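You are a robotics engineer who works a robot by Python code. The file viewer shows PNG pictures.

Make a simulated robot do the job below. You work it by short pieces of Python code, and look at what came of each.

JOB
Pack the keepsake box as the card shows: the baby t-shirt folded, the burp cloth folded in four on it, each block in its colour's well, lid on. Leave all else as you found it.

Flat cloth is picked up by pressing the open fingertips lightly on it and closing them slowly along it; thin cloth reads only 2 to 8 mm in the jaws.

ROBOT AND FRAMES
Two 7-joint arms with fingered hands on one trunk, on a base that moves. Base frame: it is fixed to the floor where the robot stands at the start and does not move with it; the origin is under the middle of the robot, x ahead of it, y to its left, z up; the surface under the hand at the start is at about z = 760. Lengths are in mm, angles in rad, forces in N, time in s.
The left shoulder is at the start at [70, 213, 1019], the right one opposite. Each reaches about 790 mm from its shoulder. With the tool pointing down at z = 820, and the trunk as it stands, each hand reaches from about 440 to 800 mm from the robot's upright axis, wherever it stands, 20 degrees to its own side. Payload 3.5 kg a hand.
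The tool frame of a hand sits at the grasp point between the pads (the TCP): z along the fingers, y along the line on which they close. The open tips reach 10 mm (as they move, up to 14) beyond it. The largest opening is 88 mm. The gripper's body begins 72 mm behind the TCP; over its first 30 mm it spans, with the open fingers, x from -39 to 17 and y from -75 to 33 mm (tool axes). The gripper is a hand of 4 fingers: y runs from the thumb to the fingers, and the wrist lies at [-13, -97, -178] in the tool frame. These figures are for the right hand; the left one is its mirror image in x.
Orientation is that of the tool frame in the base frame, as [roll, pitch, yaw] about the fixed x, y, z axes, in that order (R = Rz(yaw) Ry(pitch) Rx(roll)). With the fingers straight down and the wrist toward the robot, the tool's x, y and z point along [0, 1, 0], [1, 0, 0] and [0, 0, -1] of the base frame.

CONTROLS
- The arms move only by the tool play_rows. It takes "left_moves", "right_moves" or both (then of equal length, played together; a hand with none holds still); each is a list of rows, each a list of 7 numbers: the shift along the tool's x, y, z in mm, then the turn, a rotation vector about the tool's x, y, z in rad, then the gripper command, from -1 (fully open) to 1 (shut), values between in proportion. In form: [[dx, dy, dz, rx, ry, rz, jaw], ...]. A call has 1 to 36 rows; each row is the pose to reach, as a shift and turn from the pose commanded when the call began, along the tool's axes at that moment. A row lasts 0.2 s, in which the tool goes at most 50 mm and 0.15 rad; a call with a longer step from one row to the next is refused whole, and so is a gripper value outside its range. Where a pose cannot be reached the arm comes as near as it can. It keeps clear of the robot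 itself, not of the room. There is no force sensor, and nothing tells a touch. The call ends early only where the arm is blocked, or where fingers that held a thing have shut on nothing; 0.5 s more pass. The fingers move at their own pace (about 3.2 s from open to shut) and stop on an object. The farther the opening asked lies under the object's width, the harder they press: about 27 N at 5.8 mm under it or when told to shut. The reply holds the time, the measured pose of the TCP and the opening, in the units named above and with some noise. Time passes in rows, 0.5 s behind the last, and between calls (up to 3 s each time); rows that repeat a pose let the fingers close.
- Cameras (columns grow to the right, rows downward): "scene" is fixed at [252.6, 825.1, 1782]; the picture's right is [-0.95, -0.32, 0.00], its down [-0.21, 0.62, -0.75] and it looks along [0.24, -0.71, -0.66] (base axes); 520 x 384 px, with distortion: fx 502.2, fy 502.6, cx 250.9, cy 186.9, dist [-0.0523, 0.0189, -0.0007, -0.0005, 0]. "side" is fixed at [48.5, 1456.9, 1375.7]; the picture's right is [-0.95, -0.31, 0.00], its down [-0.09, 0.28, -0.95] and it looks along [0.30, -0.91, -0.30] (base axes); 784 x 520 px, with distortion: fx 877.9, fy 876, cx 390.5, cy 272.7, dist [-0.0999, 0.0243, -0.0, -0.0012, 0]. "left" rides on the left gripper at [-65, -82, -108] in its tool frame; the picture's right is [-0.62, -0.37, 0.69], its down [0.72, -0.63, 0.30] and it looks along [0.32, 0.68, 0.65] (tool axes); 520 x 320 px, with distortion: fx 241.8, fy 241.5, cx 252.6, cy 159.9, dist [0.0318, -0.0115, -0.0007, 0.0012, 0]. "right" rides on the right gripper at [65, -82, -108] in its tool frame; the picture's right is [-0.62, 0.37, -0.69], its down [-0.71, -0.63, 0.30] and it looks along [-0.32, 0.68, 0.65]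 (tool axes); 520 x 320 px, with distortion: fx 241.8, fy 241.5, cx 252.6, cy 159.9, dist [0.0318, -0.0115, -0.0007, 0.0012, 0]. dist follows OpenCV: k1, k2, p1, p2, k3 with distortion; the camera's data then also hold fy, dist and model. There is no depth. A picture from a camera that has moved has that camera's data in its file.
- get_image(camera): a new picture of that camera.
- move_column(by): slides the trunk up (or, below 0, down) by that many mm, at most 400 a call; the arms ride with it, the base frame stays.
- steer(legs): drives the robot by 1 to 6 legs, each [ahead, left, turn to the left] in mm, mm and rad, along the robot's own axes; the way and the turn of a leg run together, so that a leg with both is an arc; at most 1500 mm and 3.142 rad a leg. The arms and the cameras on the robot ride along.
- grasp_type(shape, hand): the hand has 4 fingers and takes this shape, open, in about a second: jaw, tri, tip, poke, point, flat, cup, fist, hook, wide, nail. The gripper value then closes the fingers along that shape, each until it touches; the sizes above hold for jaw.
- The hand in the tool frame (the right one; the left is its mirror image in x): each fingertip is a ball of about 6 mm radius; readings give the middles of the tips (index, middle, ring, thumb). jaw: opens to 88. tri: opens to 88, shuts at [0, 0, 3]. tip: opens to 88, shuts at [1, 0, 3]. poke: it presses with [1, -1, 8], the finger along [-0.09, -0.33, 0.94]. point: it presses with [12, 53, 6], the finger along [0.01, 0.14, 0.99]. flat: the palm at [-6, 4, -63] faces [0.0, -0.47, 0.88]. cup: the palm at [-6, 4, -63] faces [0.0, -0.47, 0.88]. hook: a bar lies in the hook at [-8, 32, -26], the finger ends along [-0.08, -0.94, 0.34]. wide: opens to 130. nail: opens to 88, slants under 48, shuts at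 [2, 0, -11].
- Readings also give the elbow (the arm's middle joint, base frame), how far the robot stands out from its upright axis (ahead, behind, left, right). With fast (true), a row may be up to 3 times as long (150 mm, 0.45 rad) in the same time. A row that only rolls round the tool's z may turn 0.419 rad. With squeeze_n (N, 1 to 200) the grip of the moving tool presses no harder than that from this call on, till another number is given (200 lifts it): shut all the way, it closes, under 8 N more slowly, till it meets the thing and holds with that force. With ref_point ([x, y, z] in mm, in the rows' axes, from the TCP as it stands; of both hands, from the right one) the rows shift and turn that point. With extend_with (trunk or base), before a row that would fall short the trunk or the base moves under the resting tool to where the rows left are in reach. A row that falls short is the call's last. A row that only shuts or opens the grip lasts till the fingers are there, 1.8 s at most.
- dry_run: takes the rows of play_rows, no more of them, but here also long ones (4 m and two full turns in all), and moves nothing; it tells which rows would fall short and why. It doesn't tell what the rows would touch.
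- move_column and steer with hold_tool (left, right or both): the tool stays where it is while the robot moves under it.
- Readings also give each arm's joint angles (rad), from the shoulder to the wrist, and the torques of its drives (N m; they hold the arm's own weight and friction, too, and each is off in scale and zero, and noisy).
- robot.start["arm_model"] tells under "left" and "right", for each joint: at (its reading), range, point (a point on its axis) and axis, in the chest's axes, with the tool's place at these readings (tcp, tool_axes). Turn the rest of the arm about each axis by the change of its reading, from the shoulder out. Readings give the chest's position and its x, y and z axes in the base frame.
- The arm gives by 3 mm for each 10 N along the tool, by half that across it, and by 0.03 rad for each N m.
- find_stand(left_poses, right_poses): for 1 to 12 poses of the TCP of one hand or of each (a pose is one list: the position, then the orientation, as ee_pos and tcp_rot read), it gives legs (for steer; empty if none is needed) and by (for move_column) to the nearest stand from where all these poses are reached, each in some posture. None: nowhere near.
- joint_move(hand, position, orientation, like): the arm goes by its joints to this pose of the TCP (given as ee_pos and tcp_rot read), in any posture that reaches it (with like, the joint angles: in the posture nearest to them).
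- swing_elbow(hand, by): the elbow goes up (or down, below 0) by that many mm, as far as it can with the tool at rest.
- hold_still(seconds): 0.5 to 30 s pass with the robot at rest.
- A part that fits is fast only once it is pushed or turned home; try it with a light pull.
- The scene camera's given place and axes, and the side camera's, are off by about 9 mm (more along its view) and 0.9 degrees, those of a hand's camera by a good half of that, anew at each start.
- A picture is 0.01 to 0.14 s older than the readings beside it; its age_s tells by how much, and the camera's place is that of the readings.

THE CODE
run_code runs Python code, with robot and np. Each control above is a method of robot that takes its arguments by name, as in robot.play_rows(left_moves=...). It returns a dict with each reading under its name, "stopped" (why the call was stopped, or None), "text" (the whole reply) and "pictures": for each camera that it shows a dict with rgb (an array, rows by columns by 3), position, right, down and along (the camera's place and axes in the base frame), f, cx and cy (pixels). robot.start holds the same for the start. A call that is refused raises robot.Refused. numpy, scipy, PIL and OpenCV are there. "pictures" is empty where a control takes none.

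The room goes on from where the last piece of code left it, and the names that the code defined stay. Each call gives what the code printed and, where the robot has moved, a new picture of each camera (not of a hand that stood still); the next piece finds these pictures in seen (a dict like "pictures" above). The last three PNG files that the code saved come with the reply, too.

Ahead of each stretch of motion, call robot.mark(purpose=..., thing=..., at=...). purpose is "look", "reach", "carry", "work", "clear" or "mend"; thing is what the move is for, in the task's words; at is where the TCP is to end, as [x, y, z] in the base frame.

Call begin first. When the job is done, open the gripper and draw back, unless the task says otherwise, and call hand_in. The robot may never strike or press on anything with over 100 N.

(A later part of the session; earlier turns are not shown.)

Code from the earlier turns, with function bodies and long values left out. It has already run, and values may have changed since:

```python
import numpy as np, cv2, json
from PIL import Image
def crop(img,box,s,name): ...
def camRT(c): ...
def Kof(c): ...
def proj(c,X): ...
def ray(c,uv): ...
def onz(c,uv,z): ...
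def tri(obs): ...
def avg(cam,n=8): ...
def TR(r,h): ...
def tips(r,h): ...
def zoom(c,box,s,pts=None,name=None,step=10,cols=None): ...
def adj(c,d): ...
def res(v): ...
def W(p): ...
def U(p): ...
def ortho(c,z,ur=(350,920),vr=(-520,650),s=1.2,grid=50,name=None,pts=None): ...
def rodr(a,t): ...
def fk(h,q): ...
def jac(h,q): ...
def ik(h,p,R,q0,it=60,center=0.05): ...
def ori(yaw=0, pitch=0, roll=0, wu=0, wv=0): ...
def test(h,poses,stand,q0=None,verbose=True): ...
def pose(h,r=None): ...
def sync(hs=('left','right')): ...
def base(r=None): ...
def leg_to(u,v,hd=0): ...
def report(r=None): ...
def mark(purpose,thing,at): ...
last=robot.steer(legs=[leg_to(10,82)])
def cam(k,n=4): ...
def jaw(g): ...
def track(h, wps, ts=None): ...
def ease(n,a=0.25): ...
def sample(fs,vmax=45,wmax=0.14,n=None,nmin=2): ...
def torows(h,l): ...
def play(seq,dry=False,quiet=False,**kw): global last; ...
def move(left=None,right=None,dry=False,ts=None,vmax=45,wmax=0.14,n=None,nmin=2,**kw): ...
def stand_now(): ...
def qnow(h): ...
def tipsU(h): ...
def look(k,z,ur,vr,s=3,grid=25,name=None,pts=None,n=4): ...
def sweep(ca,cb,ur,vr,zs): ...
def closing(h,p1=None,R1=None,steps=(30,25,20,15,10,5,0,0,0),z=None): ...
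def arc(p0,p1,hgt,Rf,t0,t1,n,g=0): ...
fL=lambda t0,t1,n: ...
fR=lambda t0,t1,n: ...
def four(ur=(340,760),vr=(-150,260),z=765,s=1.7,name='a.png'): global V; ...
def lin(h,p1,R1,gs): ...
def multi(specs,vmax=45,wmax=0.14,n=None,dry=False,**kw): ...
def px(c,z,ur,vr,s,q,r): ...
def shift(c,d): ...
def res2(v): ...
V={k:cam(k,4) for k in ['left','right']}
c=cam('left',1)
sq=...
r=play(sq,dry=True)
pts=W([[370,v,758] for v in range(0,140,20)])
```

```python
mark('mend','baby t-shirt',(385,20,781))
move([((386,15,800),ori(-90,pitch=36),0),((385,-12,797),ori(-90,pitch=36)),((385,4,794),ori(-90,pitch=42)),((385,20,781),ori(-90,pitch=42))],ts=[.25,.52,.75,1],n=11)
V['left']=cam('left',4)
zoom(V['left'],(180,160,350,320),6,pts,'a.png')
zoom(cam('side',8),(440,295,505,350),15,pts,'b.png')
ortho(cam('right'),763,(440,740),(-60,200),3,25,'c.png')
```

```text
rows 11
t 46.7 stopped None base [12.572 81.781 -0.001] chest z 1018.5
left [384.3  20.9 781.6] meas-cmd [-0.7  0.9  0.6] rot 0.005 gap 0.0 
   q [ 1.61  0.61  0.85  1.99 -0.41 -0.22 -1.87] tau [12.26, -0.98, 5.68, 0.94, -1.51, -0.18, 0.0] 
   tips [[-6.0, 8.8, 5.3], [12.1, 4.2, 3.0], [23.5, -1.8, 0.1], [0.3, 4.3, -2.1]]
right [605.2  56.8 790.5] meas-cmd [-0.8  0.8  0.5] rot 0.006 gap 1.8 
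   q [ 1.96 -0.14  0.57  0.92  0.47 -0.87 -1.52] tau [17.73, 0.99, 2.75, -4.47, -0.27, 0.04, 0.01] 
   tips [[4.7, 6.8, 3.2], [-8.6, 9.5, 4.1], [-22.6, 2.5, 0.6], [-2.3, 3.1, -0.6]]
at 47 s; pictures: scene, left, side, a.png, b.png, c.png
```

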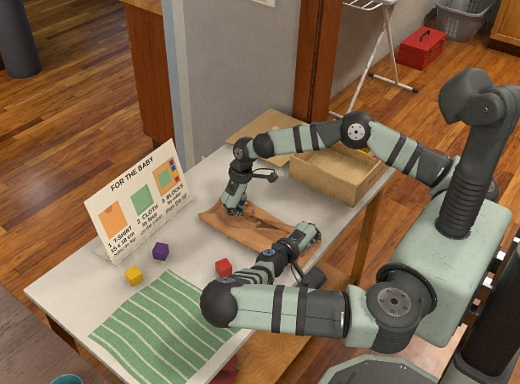

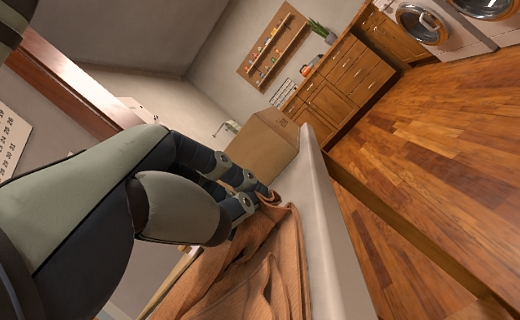

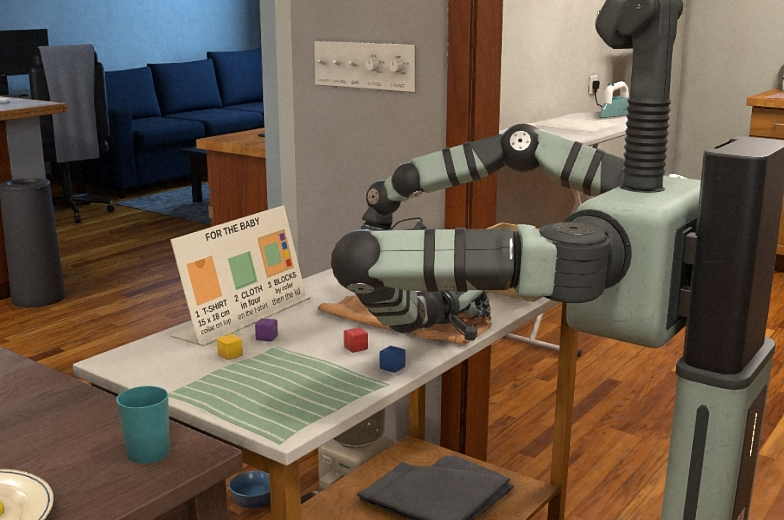

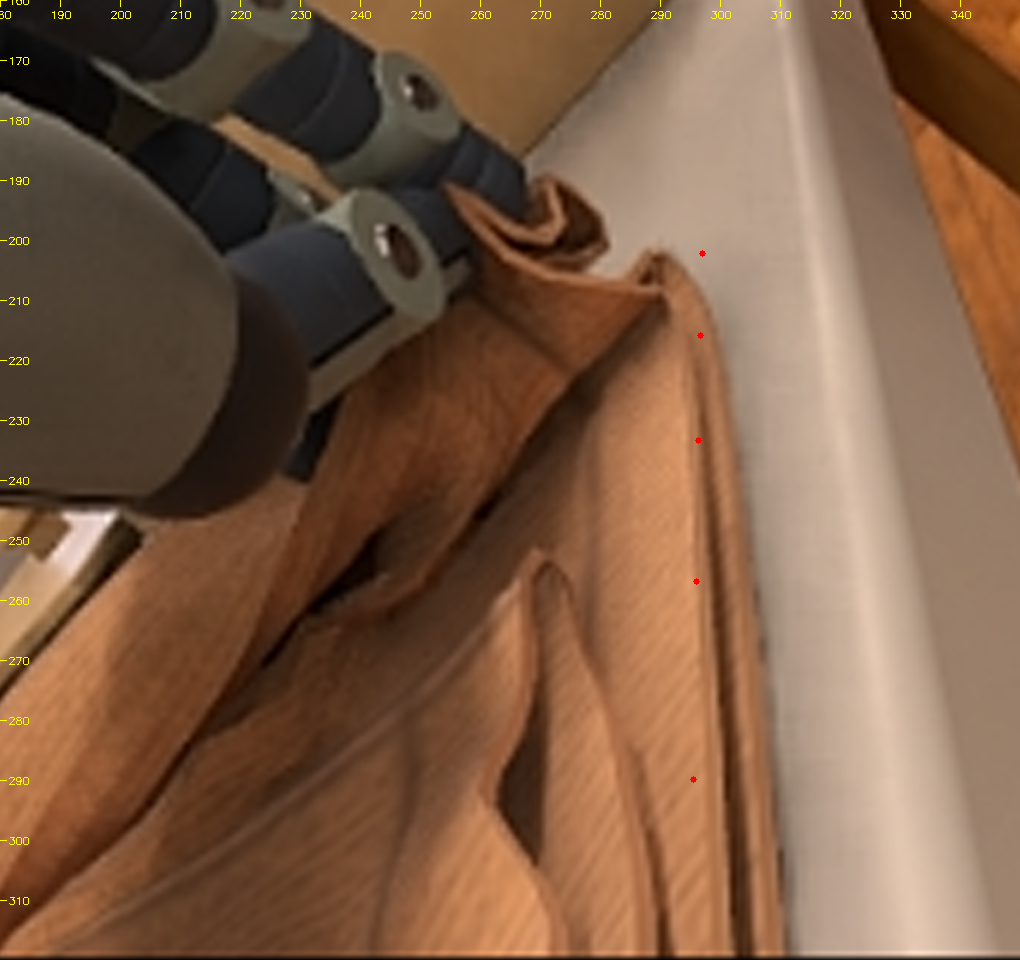

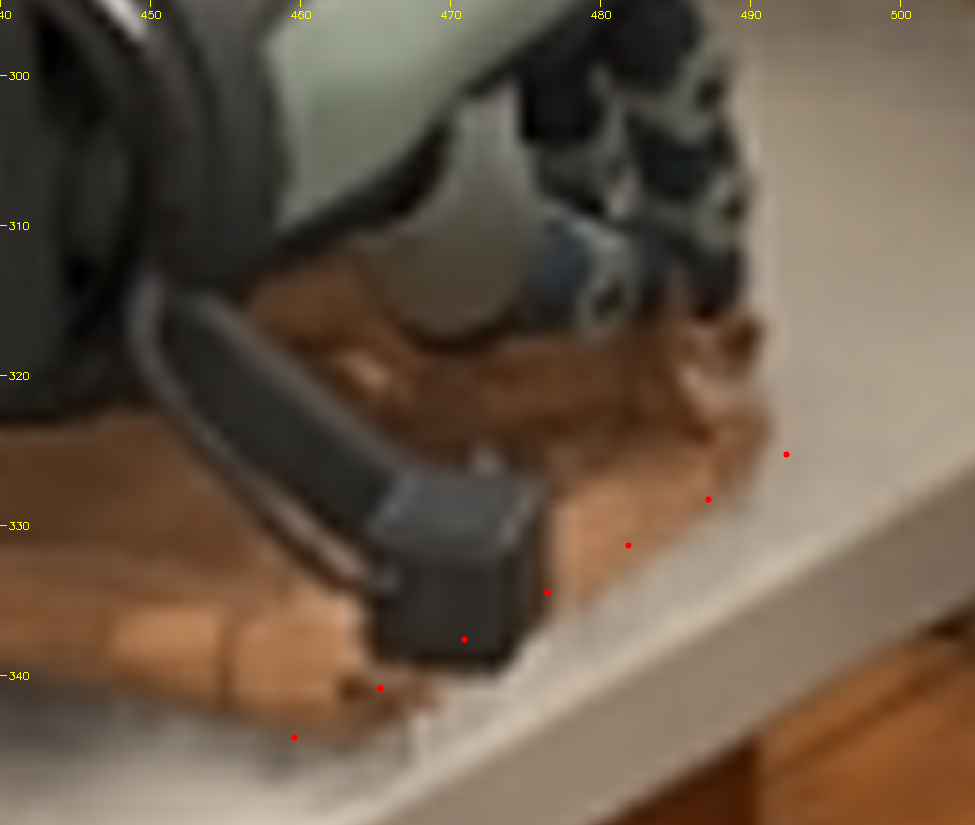

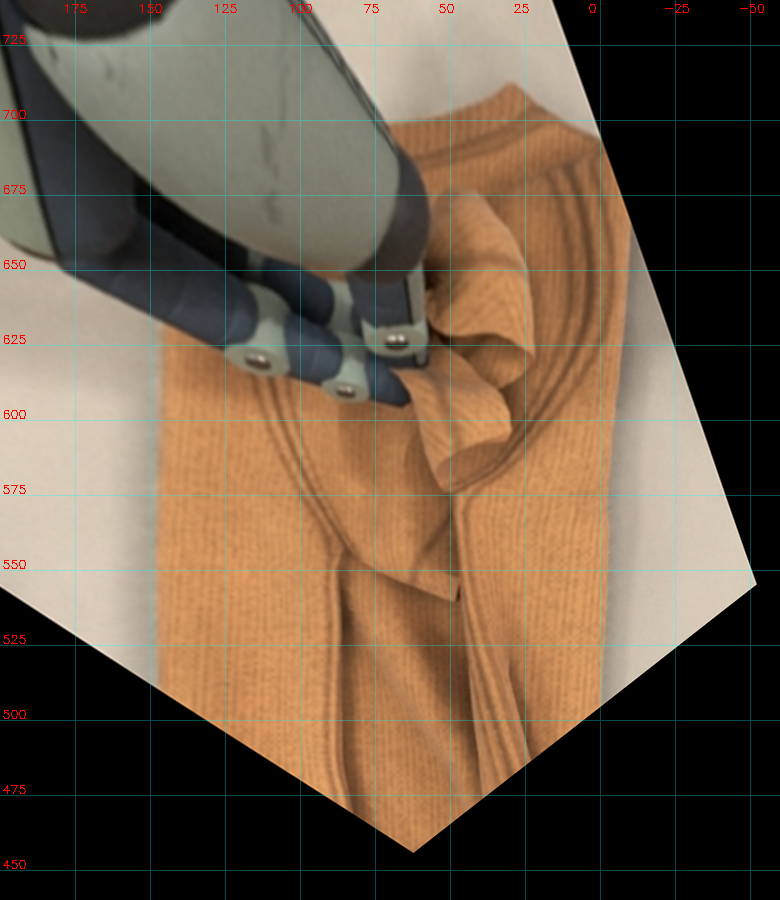

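```python
mark('work','baby t-shirt',(606,135,789))
l=[((385,26,781),ori(-90,pitch=40),0),((385,34,779),ori(-90,pitch=36),0),((385,38,779),ori(-90,pitch=31),13),((385,42,781),ori(-90,pitch=25),13),((385,46,783),ori(-90,pitch=19),18),((385,50,785),ori(-90,pitch=13),20)]+[((385,50,786),ori(-90,pitch=8),20)]*5
r=[((606,56+2*i,790),ori(82,pitch=1,wu=-25),0) for i in (1,2)]+[((606,65,790),ori(82,pitch=1,wu=-24),13),((606,71,790),ori(81,pitch=1,wu=-22),13),((606,78,791),ori(80,pitch=1,wu=-19),18),((606,86,791),ori(78,pitch=1,wu=-16),24),
   ((606,98,790),ori(75,pitch=1,wu=-12),24),((606,112,789),ori(72,pitch=1,wu=-8),24),((606,126,789),ori(69,pitch=1,wu=-5),24),((606,138,789),ori(67,pitch=1,wu=-3),24),((606,144,789),ori(66,pitch=1,wu=-2),24)]
sq={'left':l,'right':r}
rr=play(sq,dry=True)
if 'every row' in rr['text']:
    play(sq); four(z=763); zoom(V['side'],(275,250,515,380),5.5,None,'b.png'); zoom(V['left'],(180,130,380,320),6,None,'c.png')
```

```text
every row is in reach
left fingertips at the last pose, as now bent (base frame): [[372.0, -80.0, 783.0], [390.0, -82.0, 784.0], [403.0, -80.0, 786.0], [379.0, -78.0, 789.0]]
right fingertips at the last pose, as now bent (base frame): [[621.0, -47.0, 786.0], [633.0, -55.0, 785.0], [638.0, -70.0, 790.0], [623.0, -55.0, 790.0]]
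rows 11
t 49.2 stopped None base [12.572 81.781 -0.001] chest z 1018.1
left [383.9  50.9 786.7] meas-cmd [-1.1  0.9  0.7] rot 0.006 gap 19.3 
   q [ 2.05  0.43  0.85  2.09  0.13 -0.11 -1.49] tau [12.16, -0.66, 5.14, -0.75, -1.16, 0.06, 0.01] 
   tips [[-4.3, 15.5, 3.9], [8.5, 16.2, 3.0], [23.2, 15.6, 0.3], [0.4, -17.4, 3.2]]
right [605.2 144.7 789.5] meas-cmd [-0.8  0.7  0.5] rot 0.002 gap 23.0 
   q [ 1.86  0.04  0.93  1.1   0.41 -0.44 -1.29] tau [17.63, 1.27, 5.04, -2.92, -0.87, 0.25, 0.07] 
   tips [[5.3, 18.2, 3.5], [-8.8, 18.4, 2.8], [-22.8, 17.9, -0.1], [0.4, -19.8, 3.1]]
at 49 s; pictures: scene, right, left, side, a.png, b.png, c.png
```

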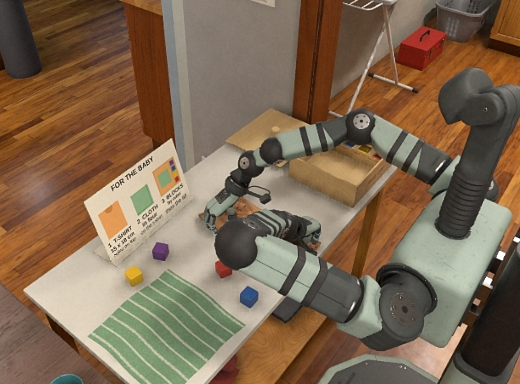

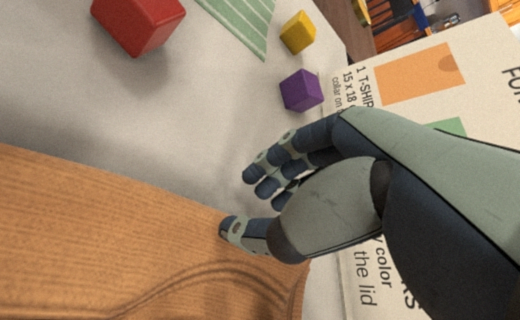

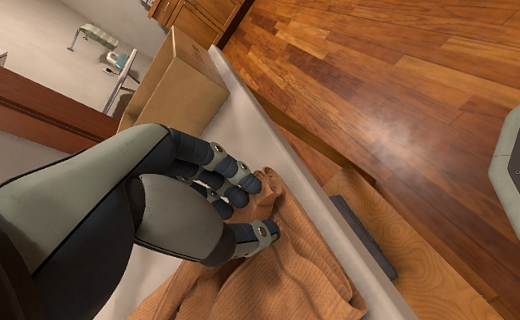

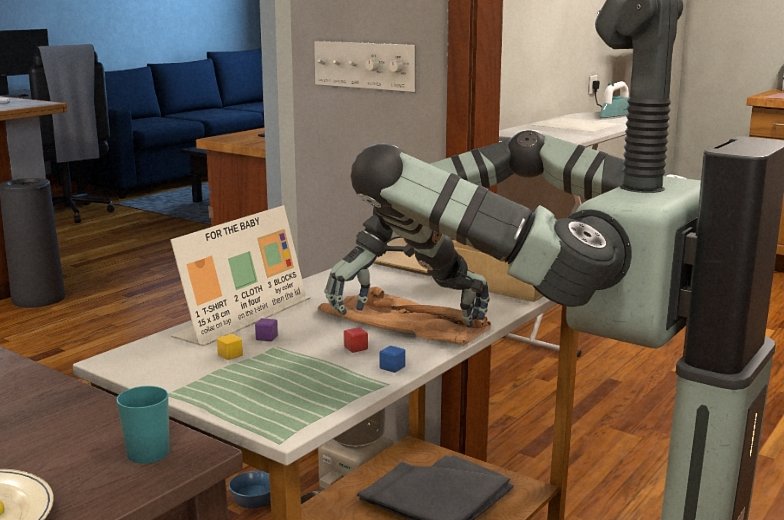

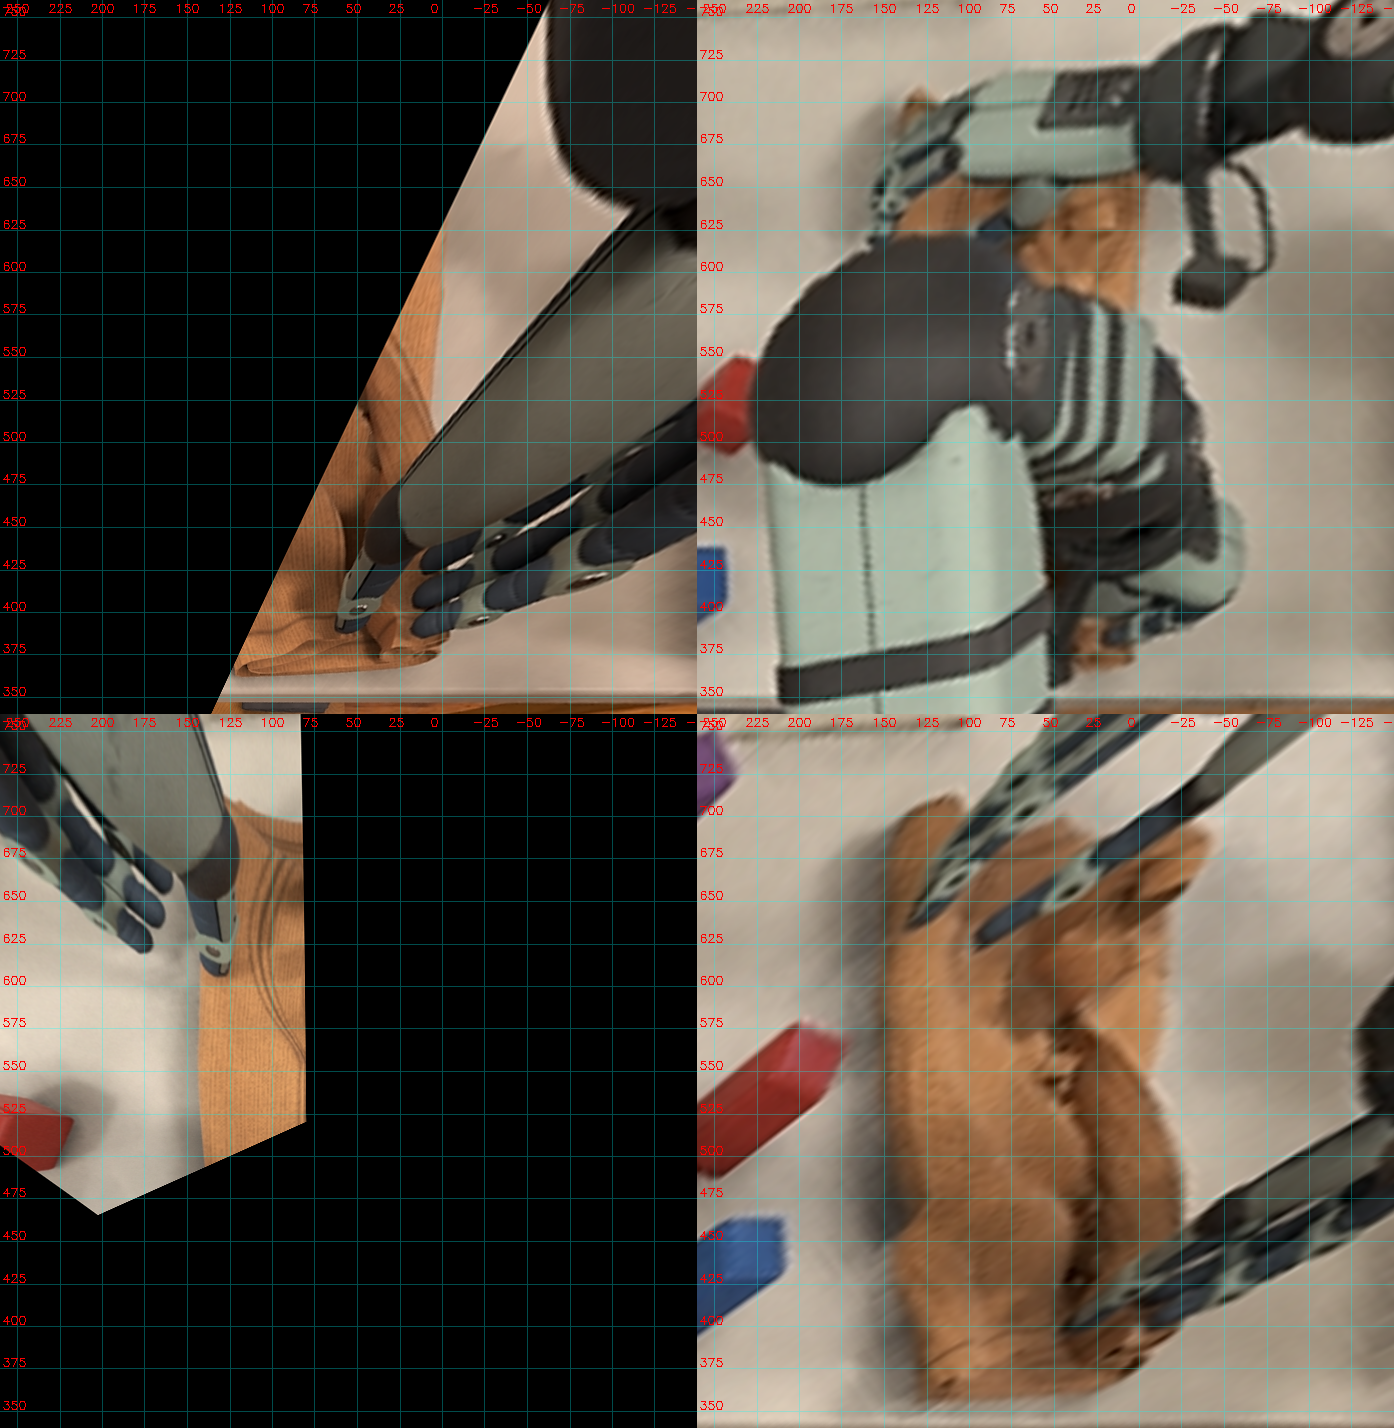

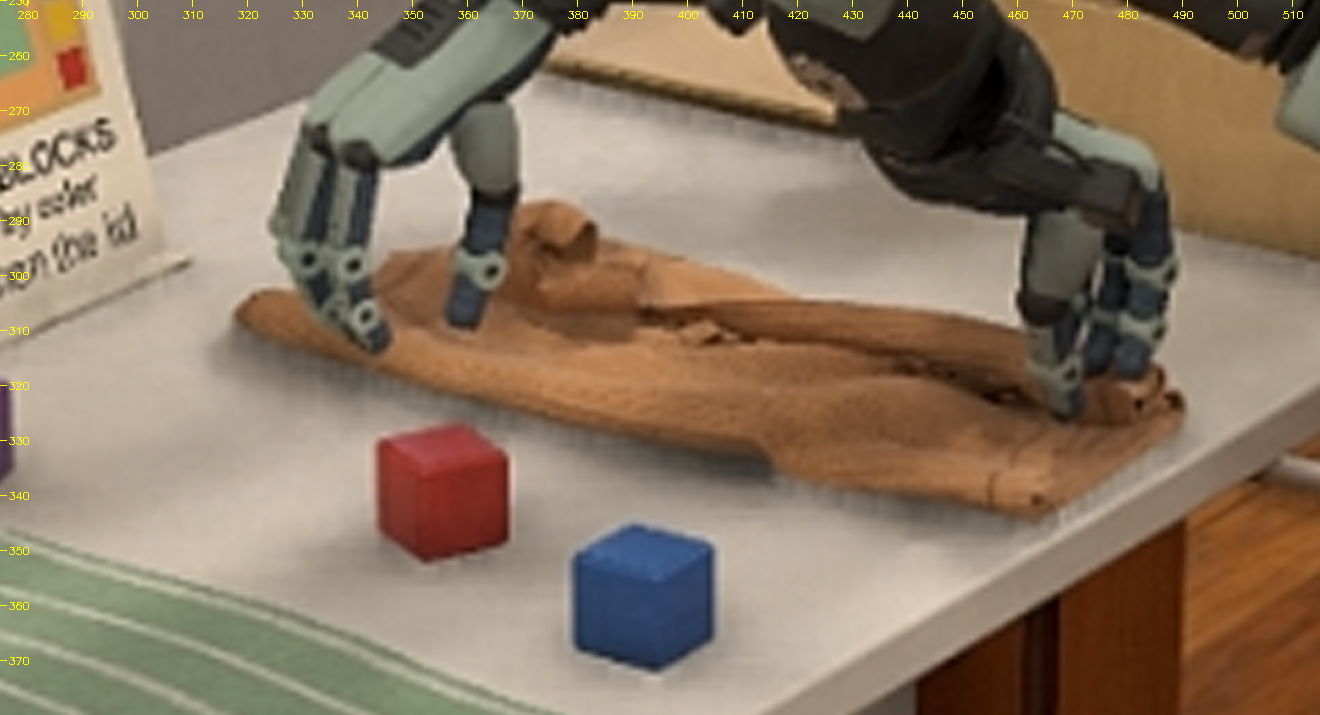

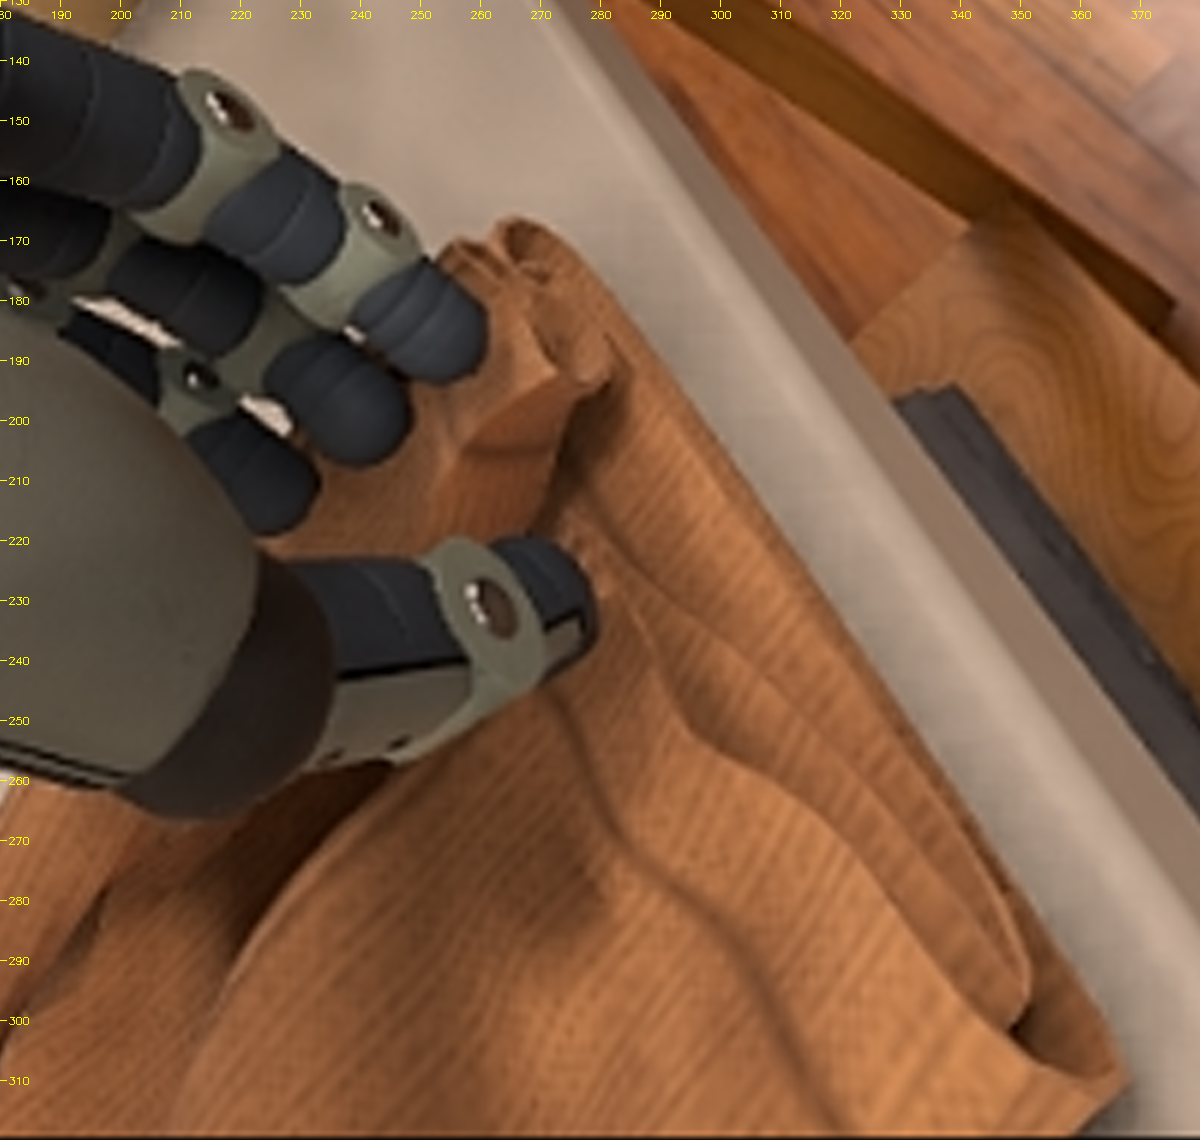

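```python
mark('work','baby t-shirt',(610,128,787))
sp={'left':([((390,40,812),ori(-90,pitch=-2),40),((393,12,808),ori(-90,pitch=-12),56),((393,12,787),ori(-90,pitch=-15),56),((393,70,787),ori(-90,pitch=-15),56),((393,125,789),ori(-90,pitch=-15),56)],[.18,.38,.52,.76,1]),
    'right':([((606,110,828),ori(72),22),((609,-14,824),ori(82),20),((610,-20,786),ori(84),20),((610,55,786),ori(82),20),((610,128,787),ori(76),20)],[.12,.38,.52,.76,1])}
rr=multi(sp,n=22,dry=True)
if 'every row' in rr['text']:
    multi(sp,n=22); four(z=763); zoom(V['side'],(275,250,515,380),5.5,None,'b.png')
```

```text
every row is in reach
left fingertips at the last pose, as now bent (base frame): [[403.0, -17.0, 783.0], [416.0, -22.0, 782.0], [429.0, -28.0, 785.0], [418.0, 11.0, 791.0]]
right fingertips at the last pose, as now bent (base frame): [[624.0, -54.0, 784.0], [636.0, -62.0, 784.0], [648.0, -69.0, 787.0], [608.0, -88.0, 784.0]]
rows 22
t 54.0 stopped None base [12.572 81.781 -0.001] chest z 1019.2
left [392.1 125.4 789. ] meas-cmd [-0.9  0.4 -0. ] rot 0.004 gap 56.1 
   q [ 2.26  0.3   0.77  2.08  0.39 -0.29 -1.38] tau [12.42, -0.57, 4.49, -2.05, -0.63, 0.02, -0.01] 
   tips [[-5.5, 34.0, 2.6], [10.0, 34.4, 2.7], [23.3, 33.7, 0.3], [0.5, -35.5, 3.3]]
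right [609.5 128.7 787.3] meas-cmd [-0.5  0.7  0.3] rot 0.003 gap 20.9 
   q [ 1.82  0.05  0.89  0.99  0.34 -0.64 -1.45] tau [18.82, 0.92, 5.21, -2.67, -0.77, 0.12, 0.06] 
   tips [[5.3, 16.2, 2.4], [-8.9, 15.8, 3.0], [-22.3, 16.8, 0.0], [-0.3, -16.9, 2.8]]
at 54 s; pictures: scene, right, left, side, a.png, b.png
```

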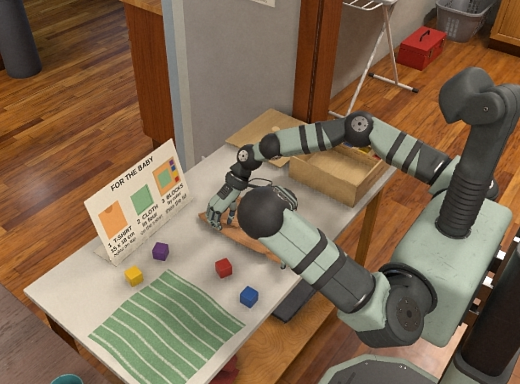

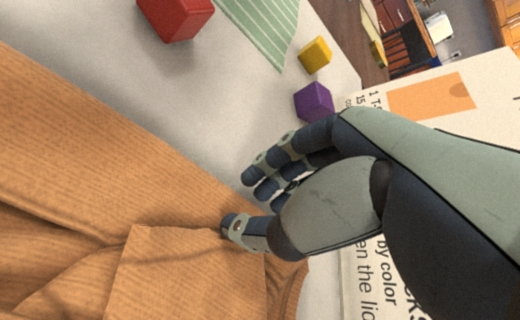

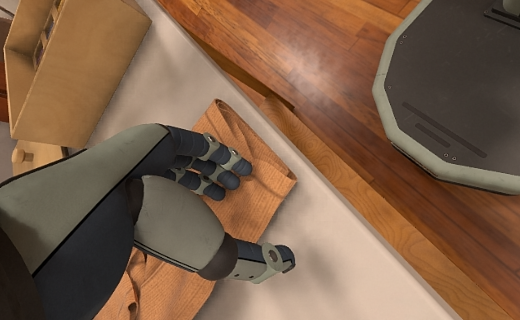

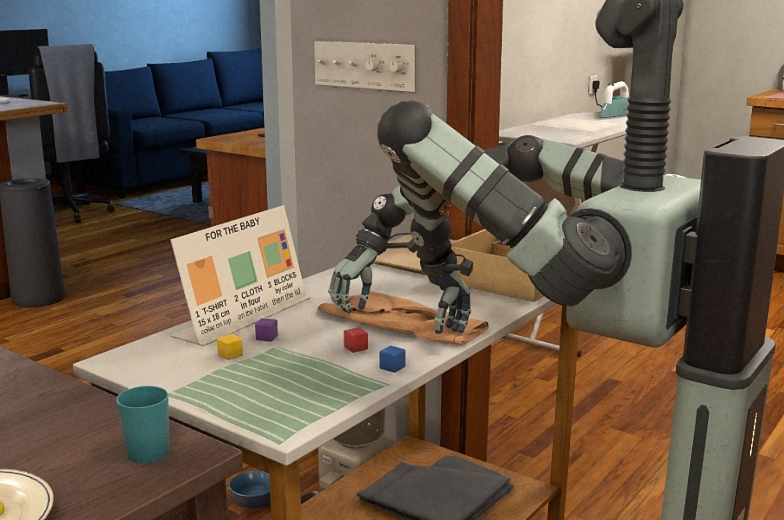

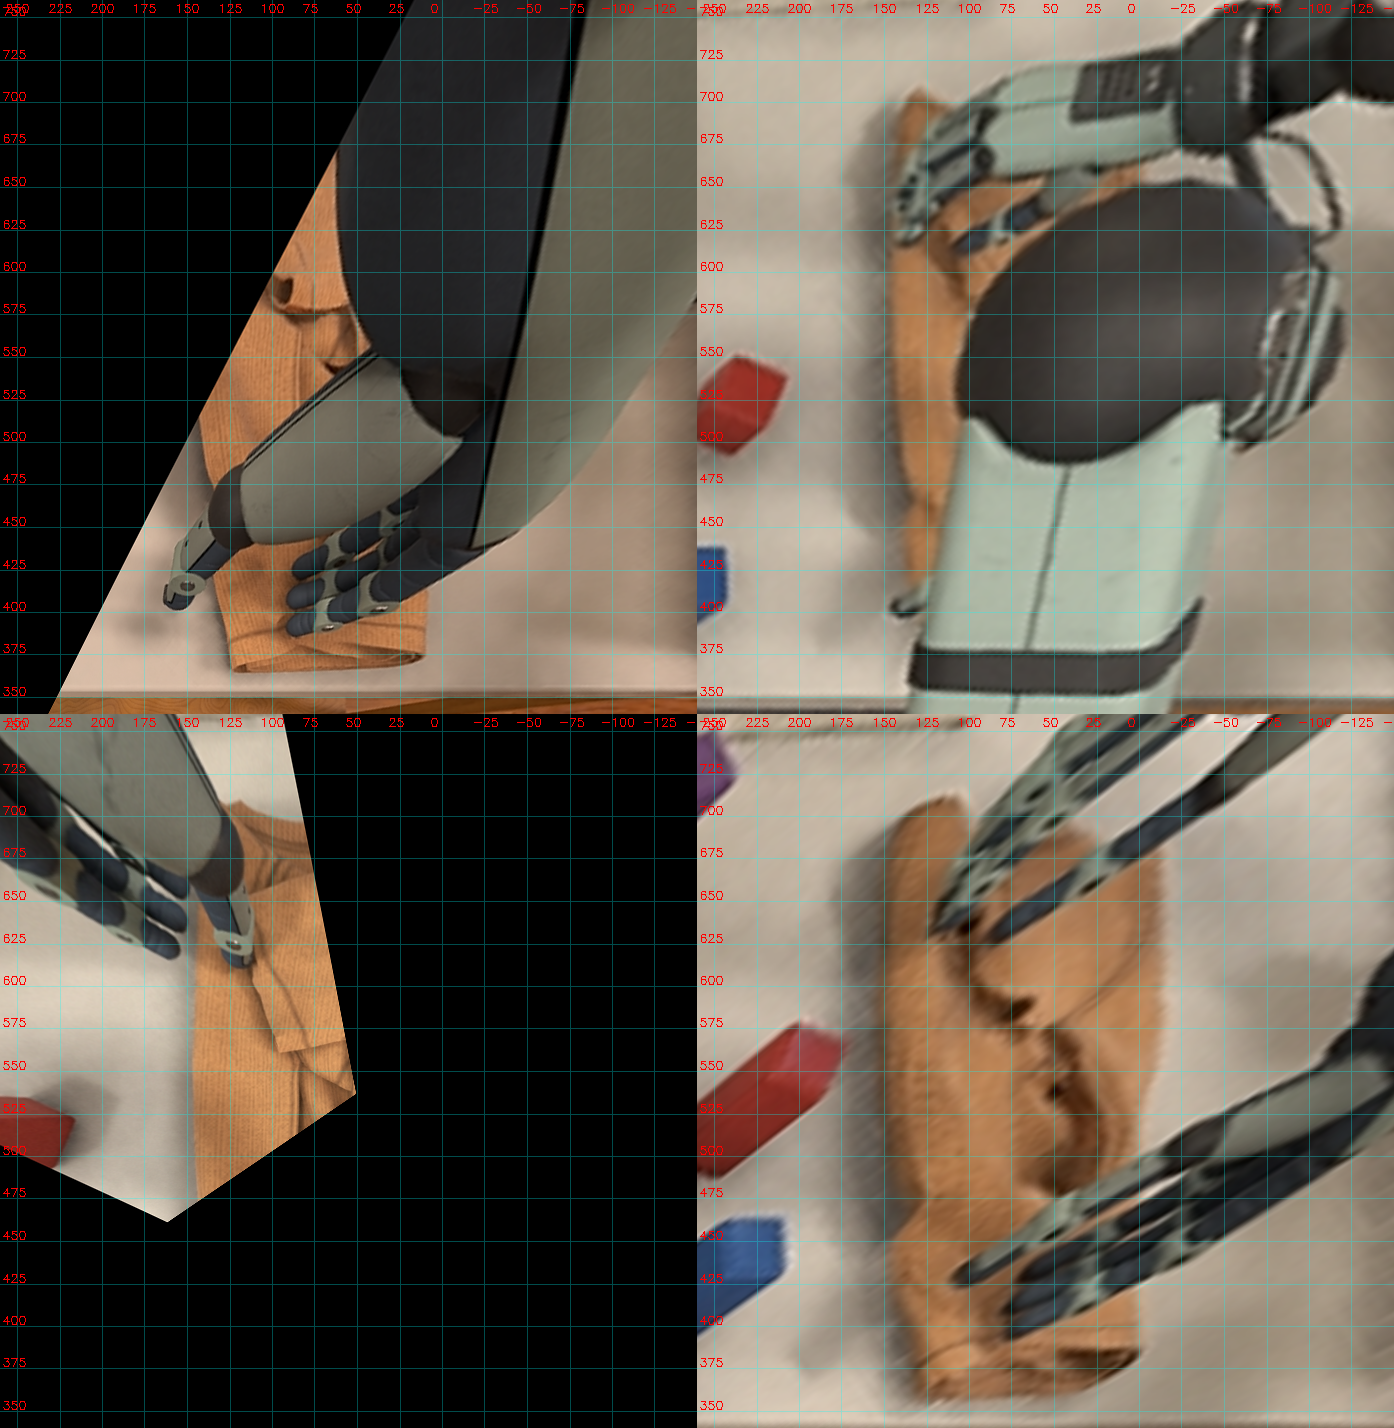

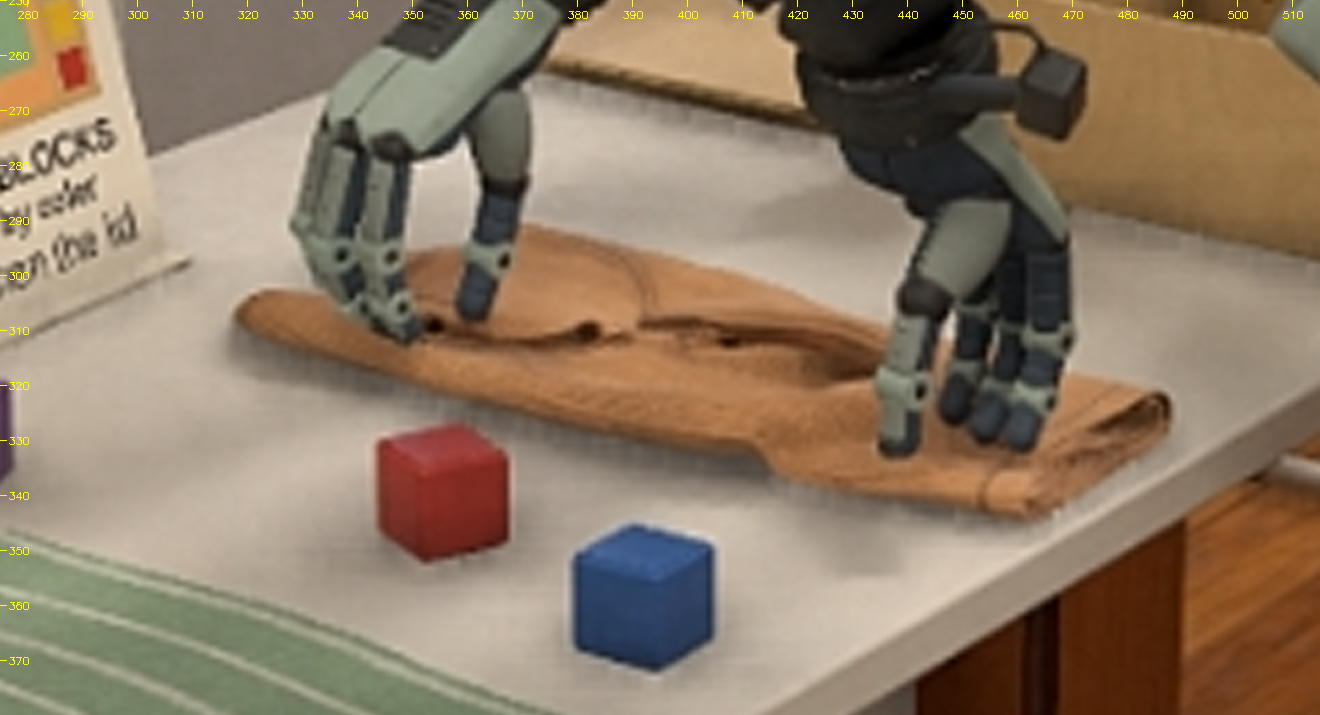

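```python
st=stand_now()
for yw,tl in [(-30,30),(-45,35),(-65,45),(-65,60)]:
    print('yaw',yw,'tilt',tl)
    test('left',[((683,122,768),ori(yw)),((545,122,890),ori(yw,wv=-tl/2)),((400,122,800),ori(yw,wv=-tl))],st,qnow('left'))
    test('right',[((675,10,768),ori(-yw)),((545,10,890),ori(-yw,wv=-tl/2)),((405,10,800),ori(-yw,wv=-tl))],st,qnow('right'))
```

```text
yaw -30 tilt 30
left [683 122 768] err 0.0 0.000 q [ 1.8   0.08  0.79  0.95  0.44 -0.27 -0.88] marg 0.48 j2 elbow [ 370.  298. 1068.]
left [545 122 890] err 0.0 0.000 q [ 2.26  0.42  0.96  1.98  0.67  0.33 -0.62] marg 0.53 j4 elbow [ 302.  393. 1186.]
left [400 122 800] err 428.6 2.098 q [ 1.2  -0.37  0.71  2.47  1.44 -0.85  2.6 ] marg 0.03 j2 elbow [319. 170. 903.]
right [675  10 768] err 0.0 0.000 q [ 1.79  0.21  0.91  1.05  0.52 -0.2  -1.01] marg 0.62 j2 elbow [ 366. -171. 1068.]
right [545  10 890] err 0.0 0.000 q [ 2.22  0.56  1.02  2.02  0.71  0.34 -0.74] marg 0.50 j4 elbow [ 295. -267. 1166.]
right [405  10 800] err 43.8 0.110 q [ 1.42  0.85  1.3   2.48  0.34  1.4  -1.46] marg 0.03 j4 elbow [ 289. -333.  981.]
yaw -45 tilt 35
left [683 122 768] err 0.0 0.000 q [ 1.76  0.08  0.76  0.83  0.31 -0.48 -1.09] marg 0.48 j2 elbow [ 371.  299. 1056.]
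left [545 122 890] err 0.0 0.000 q [ 2.26  0.49  0.92  1.97  0.5   0.24 -0.97] marg 0.54 j4 elbow [ 298.  413. 1179.]
left [400 122 800] err 32.5 0.080 q [ 1.98  0.38  0.82  2.48  0.48  1.36 -0.93] marg 0.03 j4 elbow [ 344.  385. 1113.]
right [675  10 768] err 0.0 0.000 q [ 1.77  0.2   0.86  0.94  0.39 -0.43 -1.22] marg 0.61 j2 elbow [ 368. -170. 1060.]
right [545  10 890] err 0.0 0.000 q [ 2.22  0.63  0.98  2.    0.54  0.22 -1.09] marg 0.52 j4 elbow [ 288. -285. 1159.]
right [405  10 800] err 40.4 0.128 q [ 1.28  0.8   0.94  2.48 -1.18  1.1  -2.97] marg 0.03 j4 elbow [ 285. -327.  940.]
yaw -65 tilt 45
left [683 122 768] err 0.0 0.000 q [ 1.63 -0.01  0.63  0.46  0.07 -0.9  -1.23] marg 0.39 j2 elbow [ 373.  275. 1015.]
left [545 122 890] err 0.0 0.000 q [ 2.33  0.47  0.75  1.93  0.24  0.06 -1.33] marg 0.58 j4 elbow [ 289.  411. 1191.]
left [400 122 800] err 25.6 0.175 q [ 1.52  0.64  0.68  2.48 -1.14  1.02 -2.97] marg 0.03 j4 elbow [324. 456. 986.]
right [675  10 768] err 0.0 0.000 q [ 1.7   0.11  0.73  0.65  0.2  -0.82 -1.4 ] marg 0.52 j2 elbow [ 372. -146. 1036.]
right [545  10 890] err 0.0 0.000 q [ 2.27  0.63  0.84  1.95  0.34  0.03 -1.46] marg 0.56 j4 elbow [ 281. -286. 1168.]
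right [405  10 800] err 41.8 0.102 q [ 1.58  0.88  0.72  2.48 -0.79  0.91 -2.96] marg 0.03 j4 elbow [ 279. -346. 1000.]
yaw -65 tilt 60
left [683 122 768] err 0.0 0.000 q [ 1.63 -0.01  0.63  0.46  0.07 -0.9  -1.23] marg 0.39 j2 elbow [ 373.  275. 1015.]
left [545 122 890] err 0.0 0.000 q [ 2.32  0.49  0.74  2.02  0.19  0.24 -1.42] marg 0.50 j4 elbow [ 288.  418. 1188.]
left [400 122 800] err 17.4 0.899 q [ 0.83  0.73  1.22  2.48 -1.23  0.72 -2.97] marg 0.03 j4 elbow [246. 472. 852.]
right [675  10 768] err 0.0 0.000 q [ 1.7   0.11  0.73  0.65  0.2  -0.82 -1.4 ] marg 0.52 j2 elbow [ 372. -146. 1036.]
right [545  10 890] err 0.0 0.000 q [ 2.26  0.66  0.83  2.04  0.28  0.2  -1.55] marg 0.48 j4 elbow [ 278. -295. 1162.]
right [405  10 800] err 16.3 0.703 q [ 1.    0.87  1.03  2.48 -1.19  0.63 -2.97] marg 0.03 j4 elbow [ 244. -342.  895.]
at 54 s; pictures: none, as the robot has not moved
```

```python
st2=(st[0]-120,)+st[1:]
test('left',[((480,120,872),ori(-30,wv=-22)),((412,120,795),ori(-30,wv=-38))],st2,qnow('left'))
test('right',[((480,12,872),ori(30,wv=-22)),((408,12,795),ori(30,wv=-38))],st2,qnow('right'))
mark('reach','baby t-shirt',(682,120,802))
sp={'left':([((420,150,825),ori(-78,pitch=-8),50),((580,160,835),ori(-48),38),((682,121,802),ori(-32,pitch=3),32)],[.2,.62,1]),
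    'right':([((615,100,815),ori(66),24),((655,15,820),ori(42),30),((674,10,802),ori(32,pitch=3),32)],[.18,.6,1])}
rr=multi(sp,dry=True)
if 'every row' in rr['text']:
    multi(sp)
    a=look('left',763,(600,760),(20,180),4,pts=tipsU('left'));b=look('right',763,(600,760),(-50,110),4,pts=tipsU('right'))
    Image.fromarray(np.hstack([a,b])).save('a.png')
    zoom(cam('side'),(275,250,515,380),5.5,None,'b.png')
```

```text
left [480 120 872] err 0.0 0.000 q [ 2.16  0.37  0.89  1.83  0.5   0.45 -0.78] marg 0.69 j4 elbow [ 203.  380. 1162.]
left [412 120 795] err 0.0 0.000 q [ 1.99  0.3   0.6   2.14 -0.1   1.18 -1.15] marg 0.38 j4 elbow [ 229.  367. 1115.]
right [480  12 872] err 0.0 0.000 q [ 2.08  0.53  1.    1.86  0.55  0.46 -0.94] marg 0.65 j4 elbow [ 197. -260. 1136.]
right [408  12 795] err 0.0 0.000 q [ 1.9   0.5   0.57  2.18 -0.51  1.12 -1.66] marg 0.33 j4 elbow [ 216. -259. 1082.]
every row is in reach
left fingertips at the last pose, as now bent (base frame): [[702.0, -132.0, 802.0], [714.0, -122.0, 802.0], [724.0, -114.0, 805.0], [662.0, -75.0, 798.0]]
right fingertips at the last pose, as now bent (base frame): [[656.0, -196.0, 800.0], [659.0, -209.0, 800.0], [662.0, -223.0, 803.0], [625.0, -208.0, 799.0]]
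rows 13
t 57.8 stopped None base [12.572 81.781 -0.001] chest z 1018.0
left [681.7 122.4 802.8] meas-cmd [-0.3  1.4  0.8] rot 0.002 gap 33.6 
   q [ 1.91  0.15  0.8   1.1   0.41 -0.22 -0.87] tau [17.57, -0.45, 4.01, -2.98, -0.94, 0.28, -0.06] 
   tips [[-5.0, 22.4, 3.0], [9.5, 21.4, 3.1], [23.4, 22.9, -0.7], [-0.1, -21.9, 1.9]]
right [672.8  11.1 802.4] meas-cmd [-1.2  1.1  0.4] rot 0.007 gap 30.8 
   q [ 1.88  0.3   0.95  1.19  0.52 -0.16 -1.02] tau [18.73, -0.34, 5.64, -2.58, -0.87, 0.27, 0.07] 
   tips [[4.2, 22.3, 3.5], [-8.8, 22.5, 4.0], [-23.7, 22.3, 0.2], [0.6, -22.1, 2.8]]
at 58 s; pictures: scene, right, left, side, a.png, b.png
```

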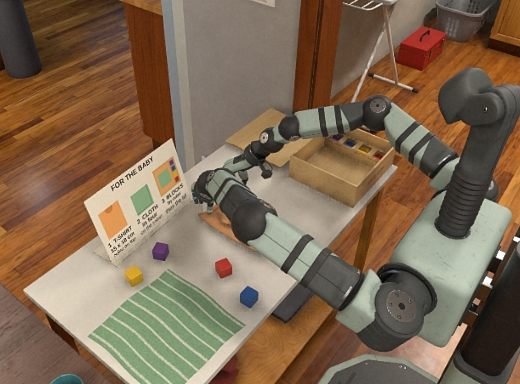

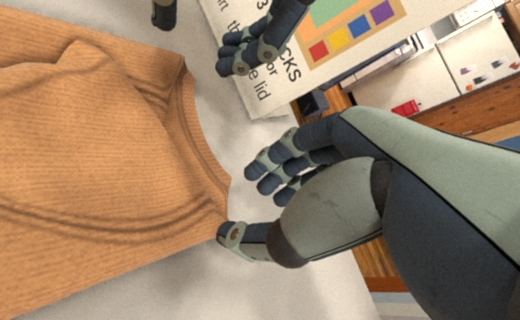

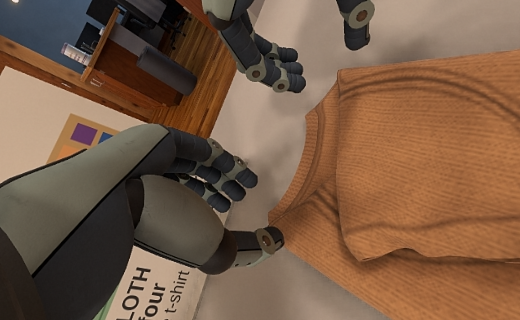

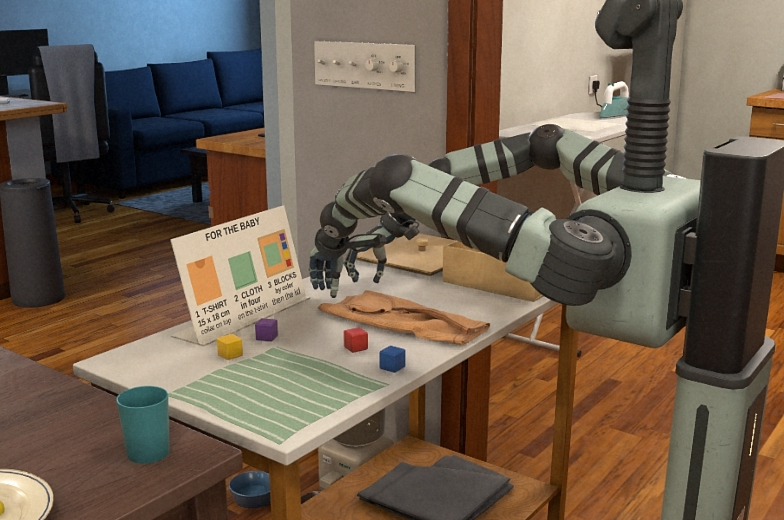

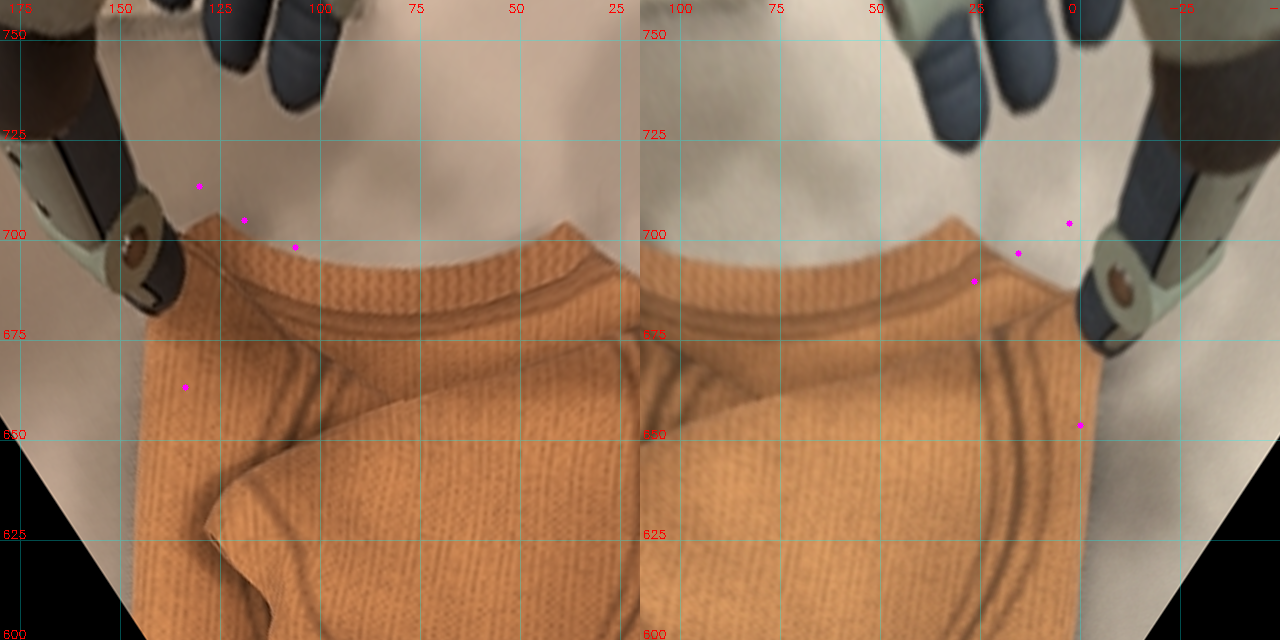

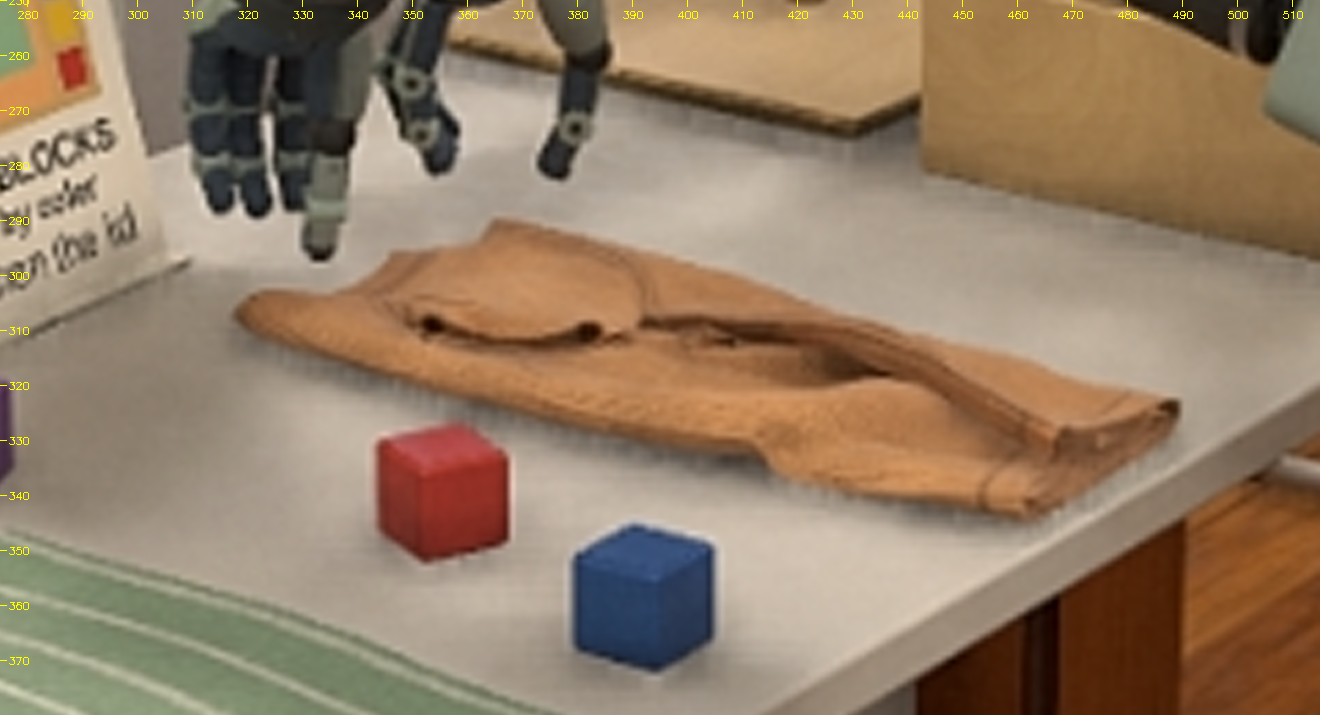

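```python
move([((675,118.5,765),ori(-30,pitch=3),32)],[((665,16.5,766.5),ori(30,pitch=3),32)],n=5)
V={k:cam(k,2) for k in ['left','right']}
Image.fromarray(np.hstack([zoom(V['left'],(190,120,340,300),4.5),zoom(V['right'],(170,120,320,300),4.5)])).save('a.png')
```

```text
rows 5
t 59.3 stopped None base [12.572 81.781 -0.001] chest z 1018.1
left [674.7 119.9 767.9] meas-cmd [-0.3  1.4  2.9] rot 0.006 gap 33.6 
   q [ 1.85  0.14  0.79  1.12  0.38 -0.14 -0.84] tau [14.98, -1.3, 3.44, -2.34, -0.46, 0.02, -0.02] 
   tips [[-5.0, 22.4, 3.0], [9.5, 21.4, 3.1], [23.4, 22.9, -0.7], [-0.1, -21.9, 1.9]]
right [664.9  17.4 771. ] meas-cmd [-0.1  0.9  4.5] rot 0.002 gap 31.7 
   q [ 1.83  0.29  0.94  1.23  0.49 -0.06 -0.99] tau [14.31, -1.0, 4.18, -1.81, -0.2, -0.21, 0.07] 
   tips [[4.2, 22.3, 3.5], [-8.8, 22.5, 4.0], [-23.7, 22.3, 0.2], [-0.3, -22.0, 1.5]]
at 59 s; pictures: scene, right, left, side, a.png
```

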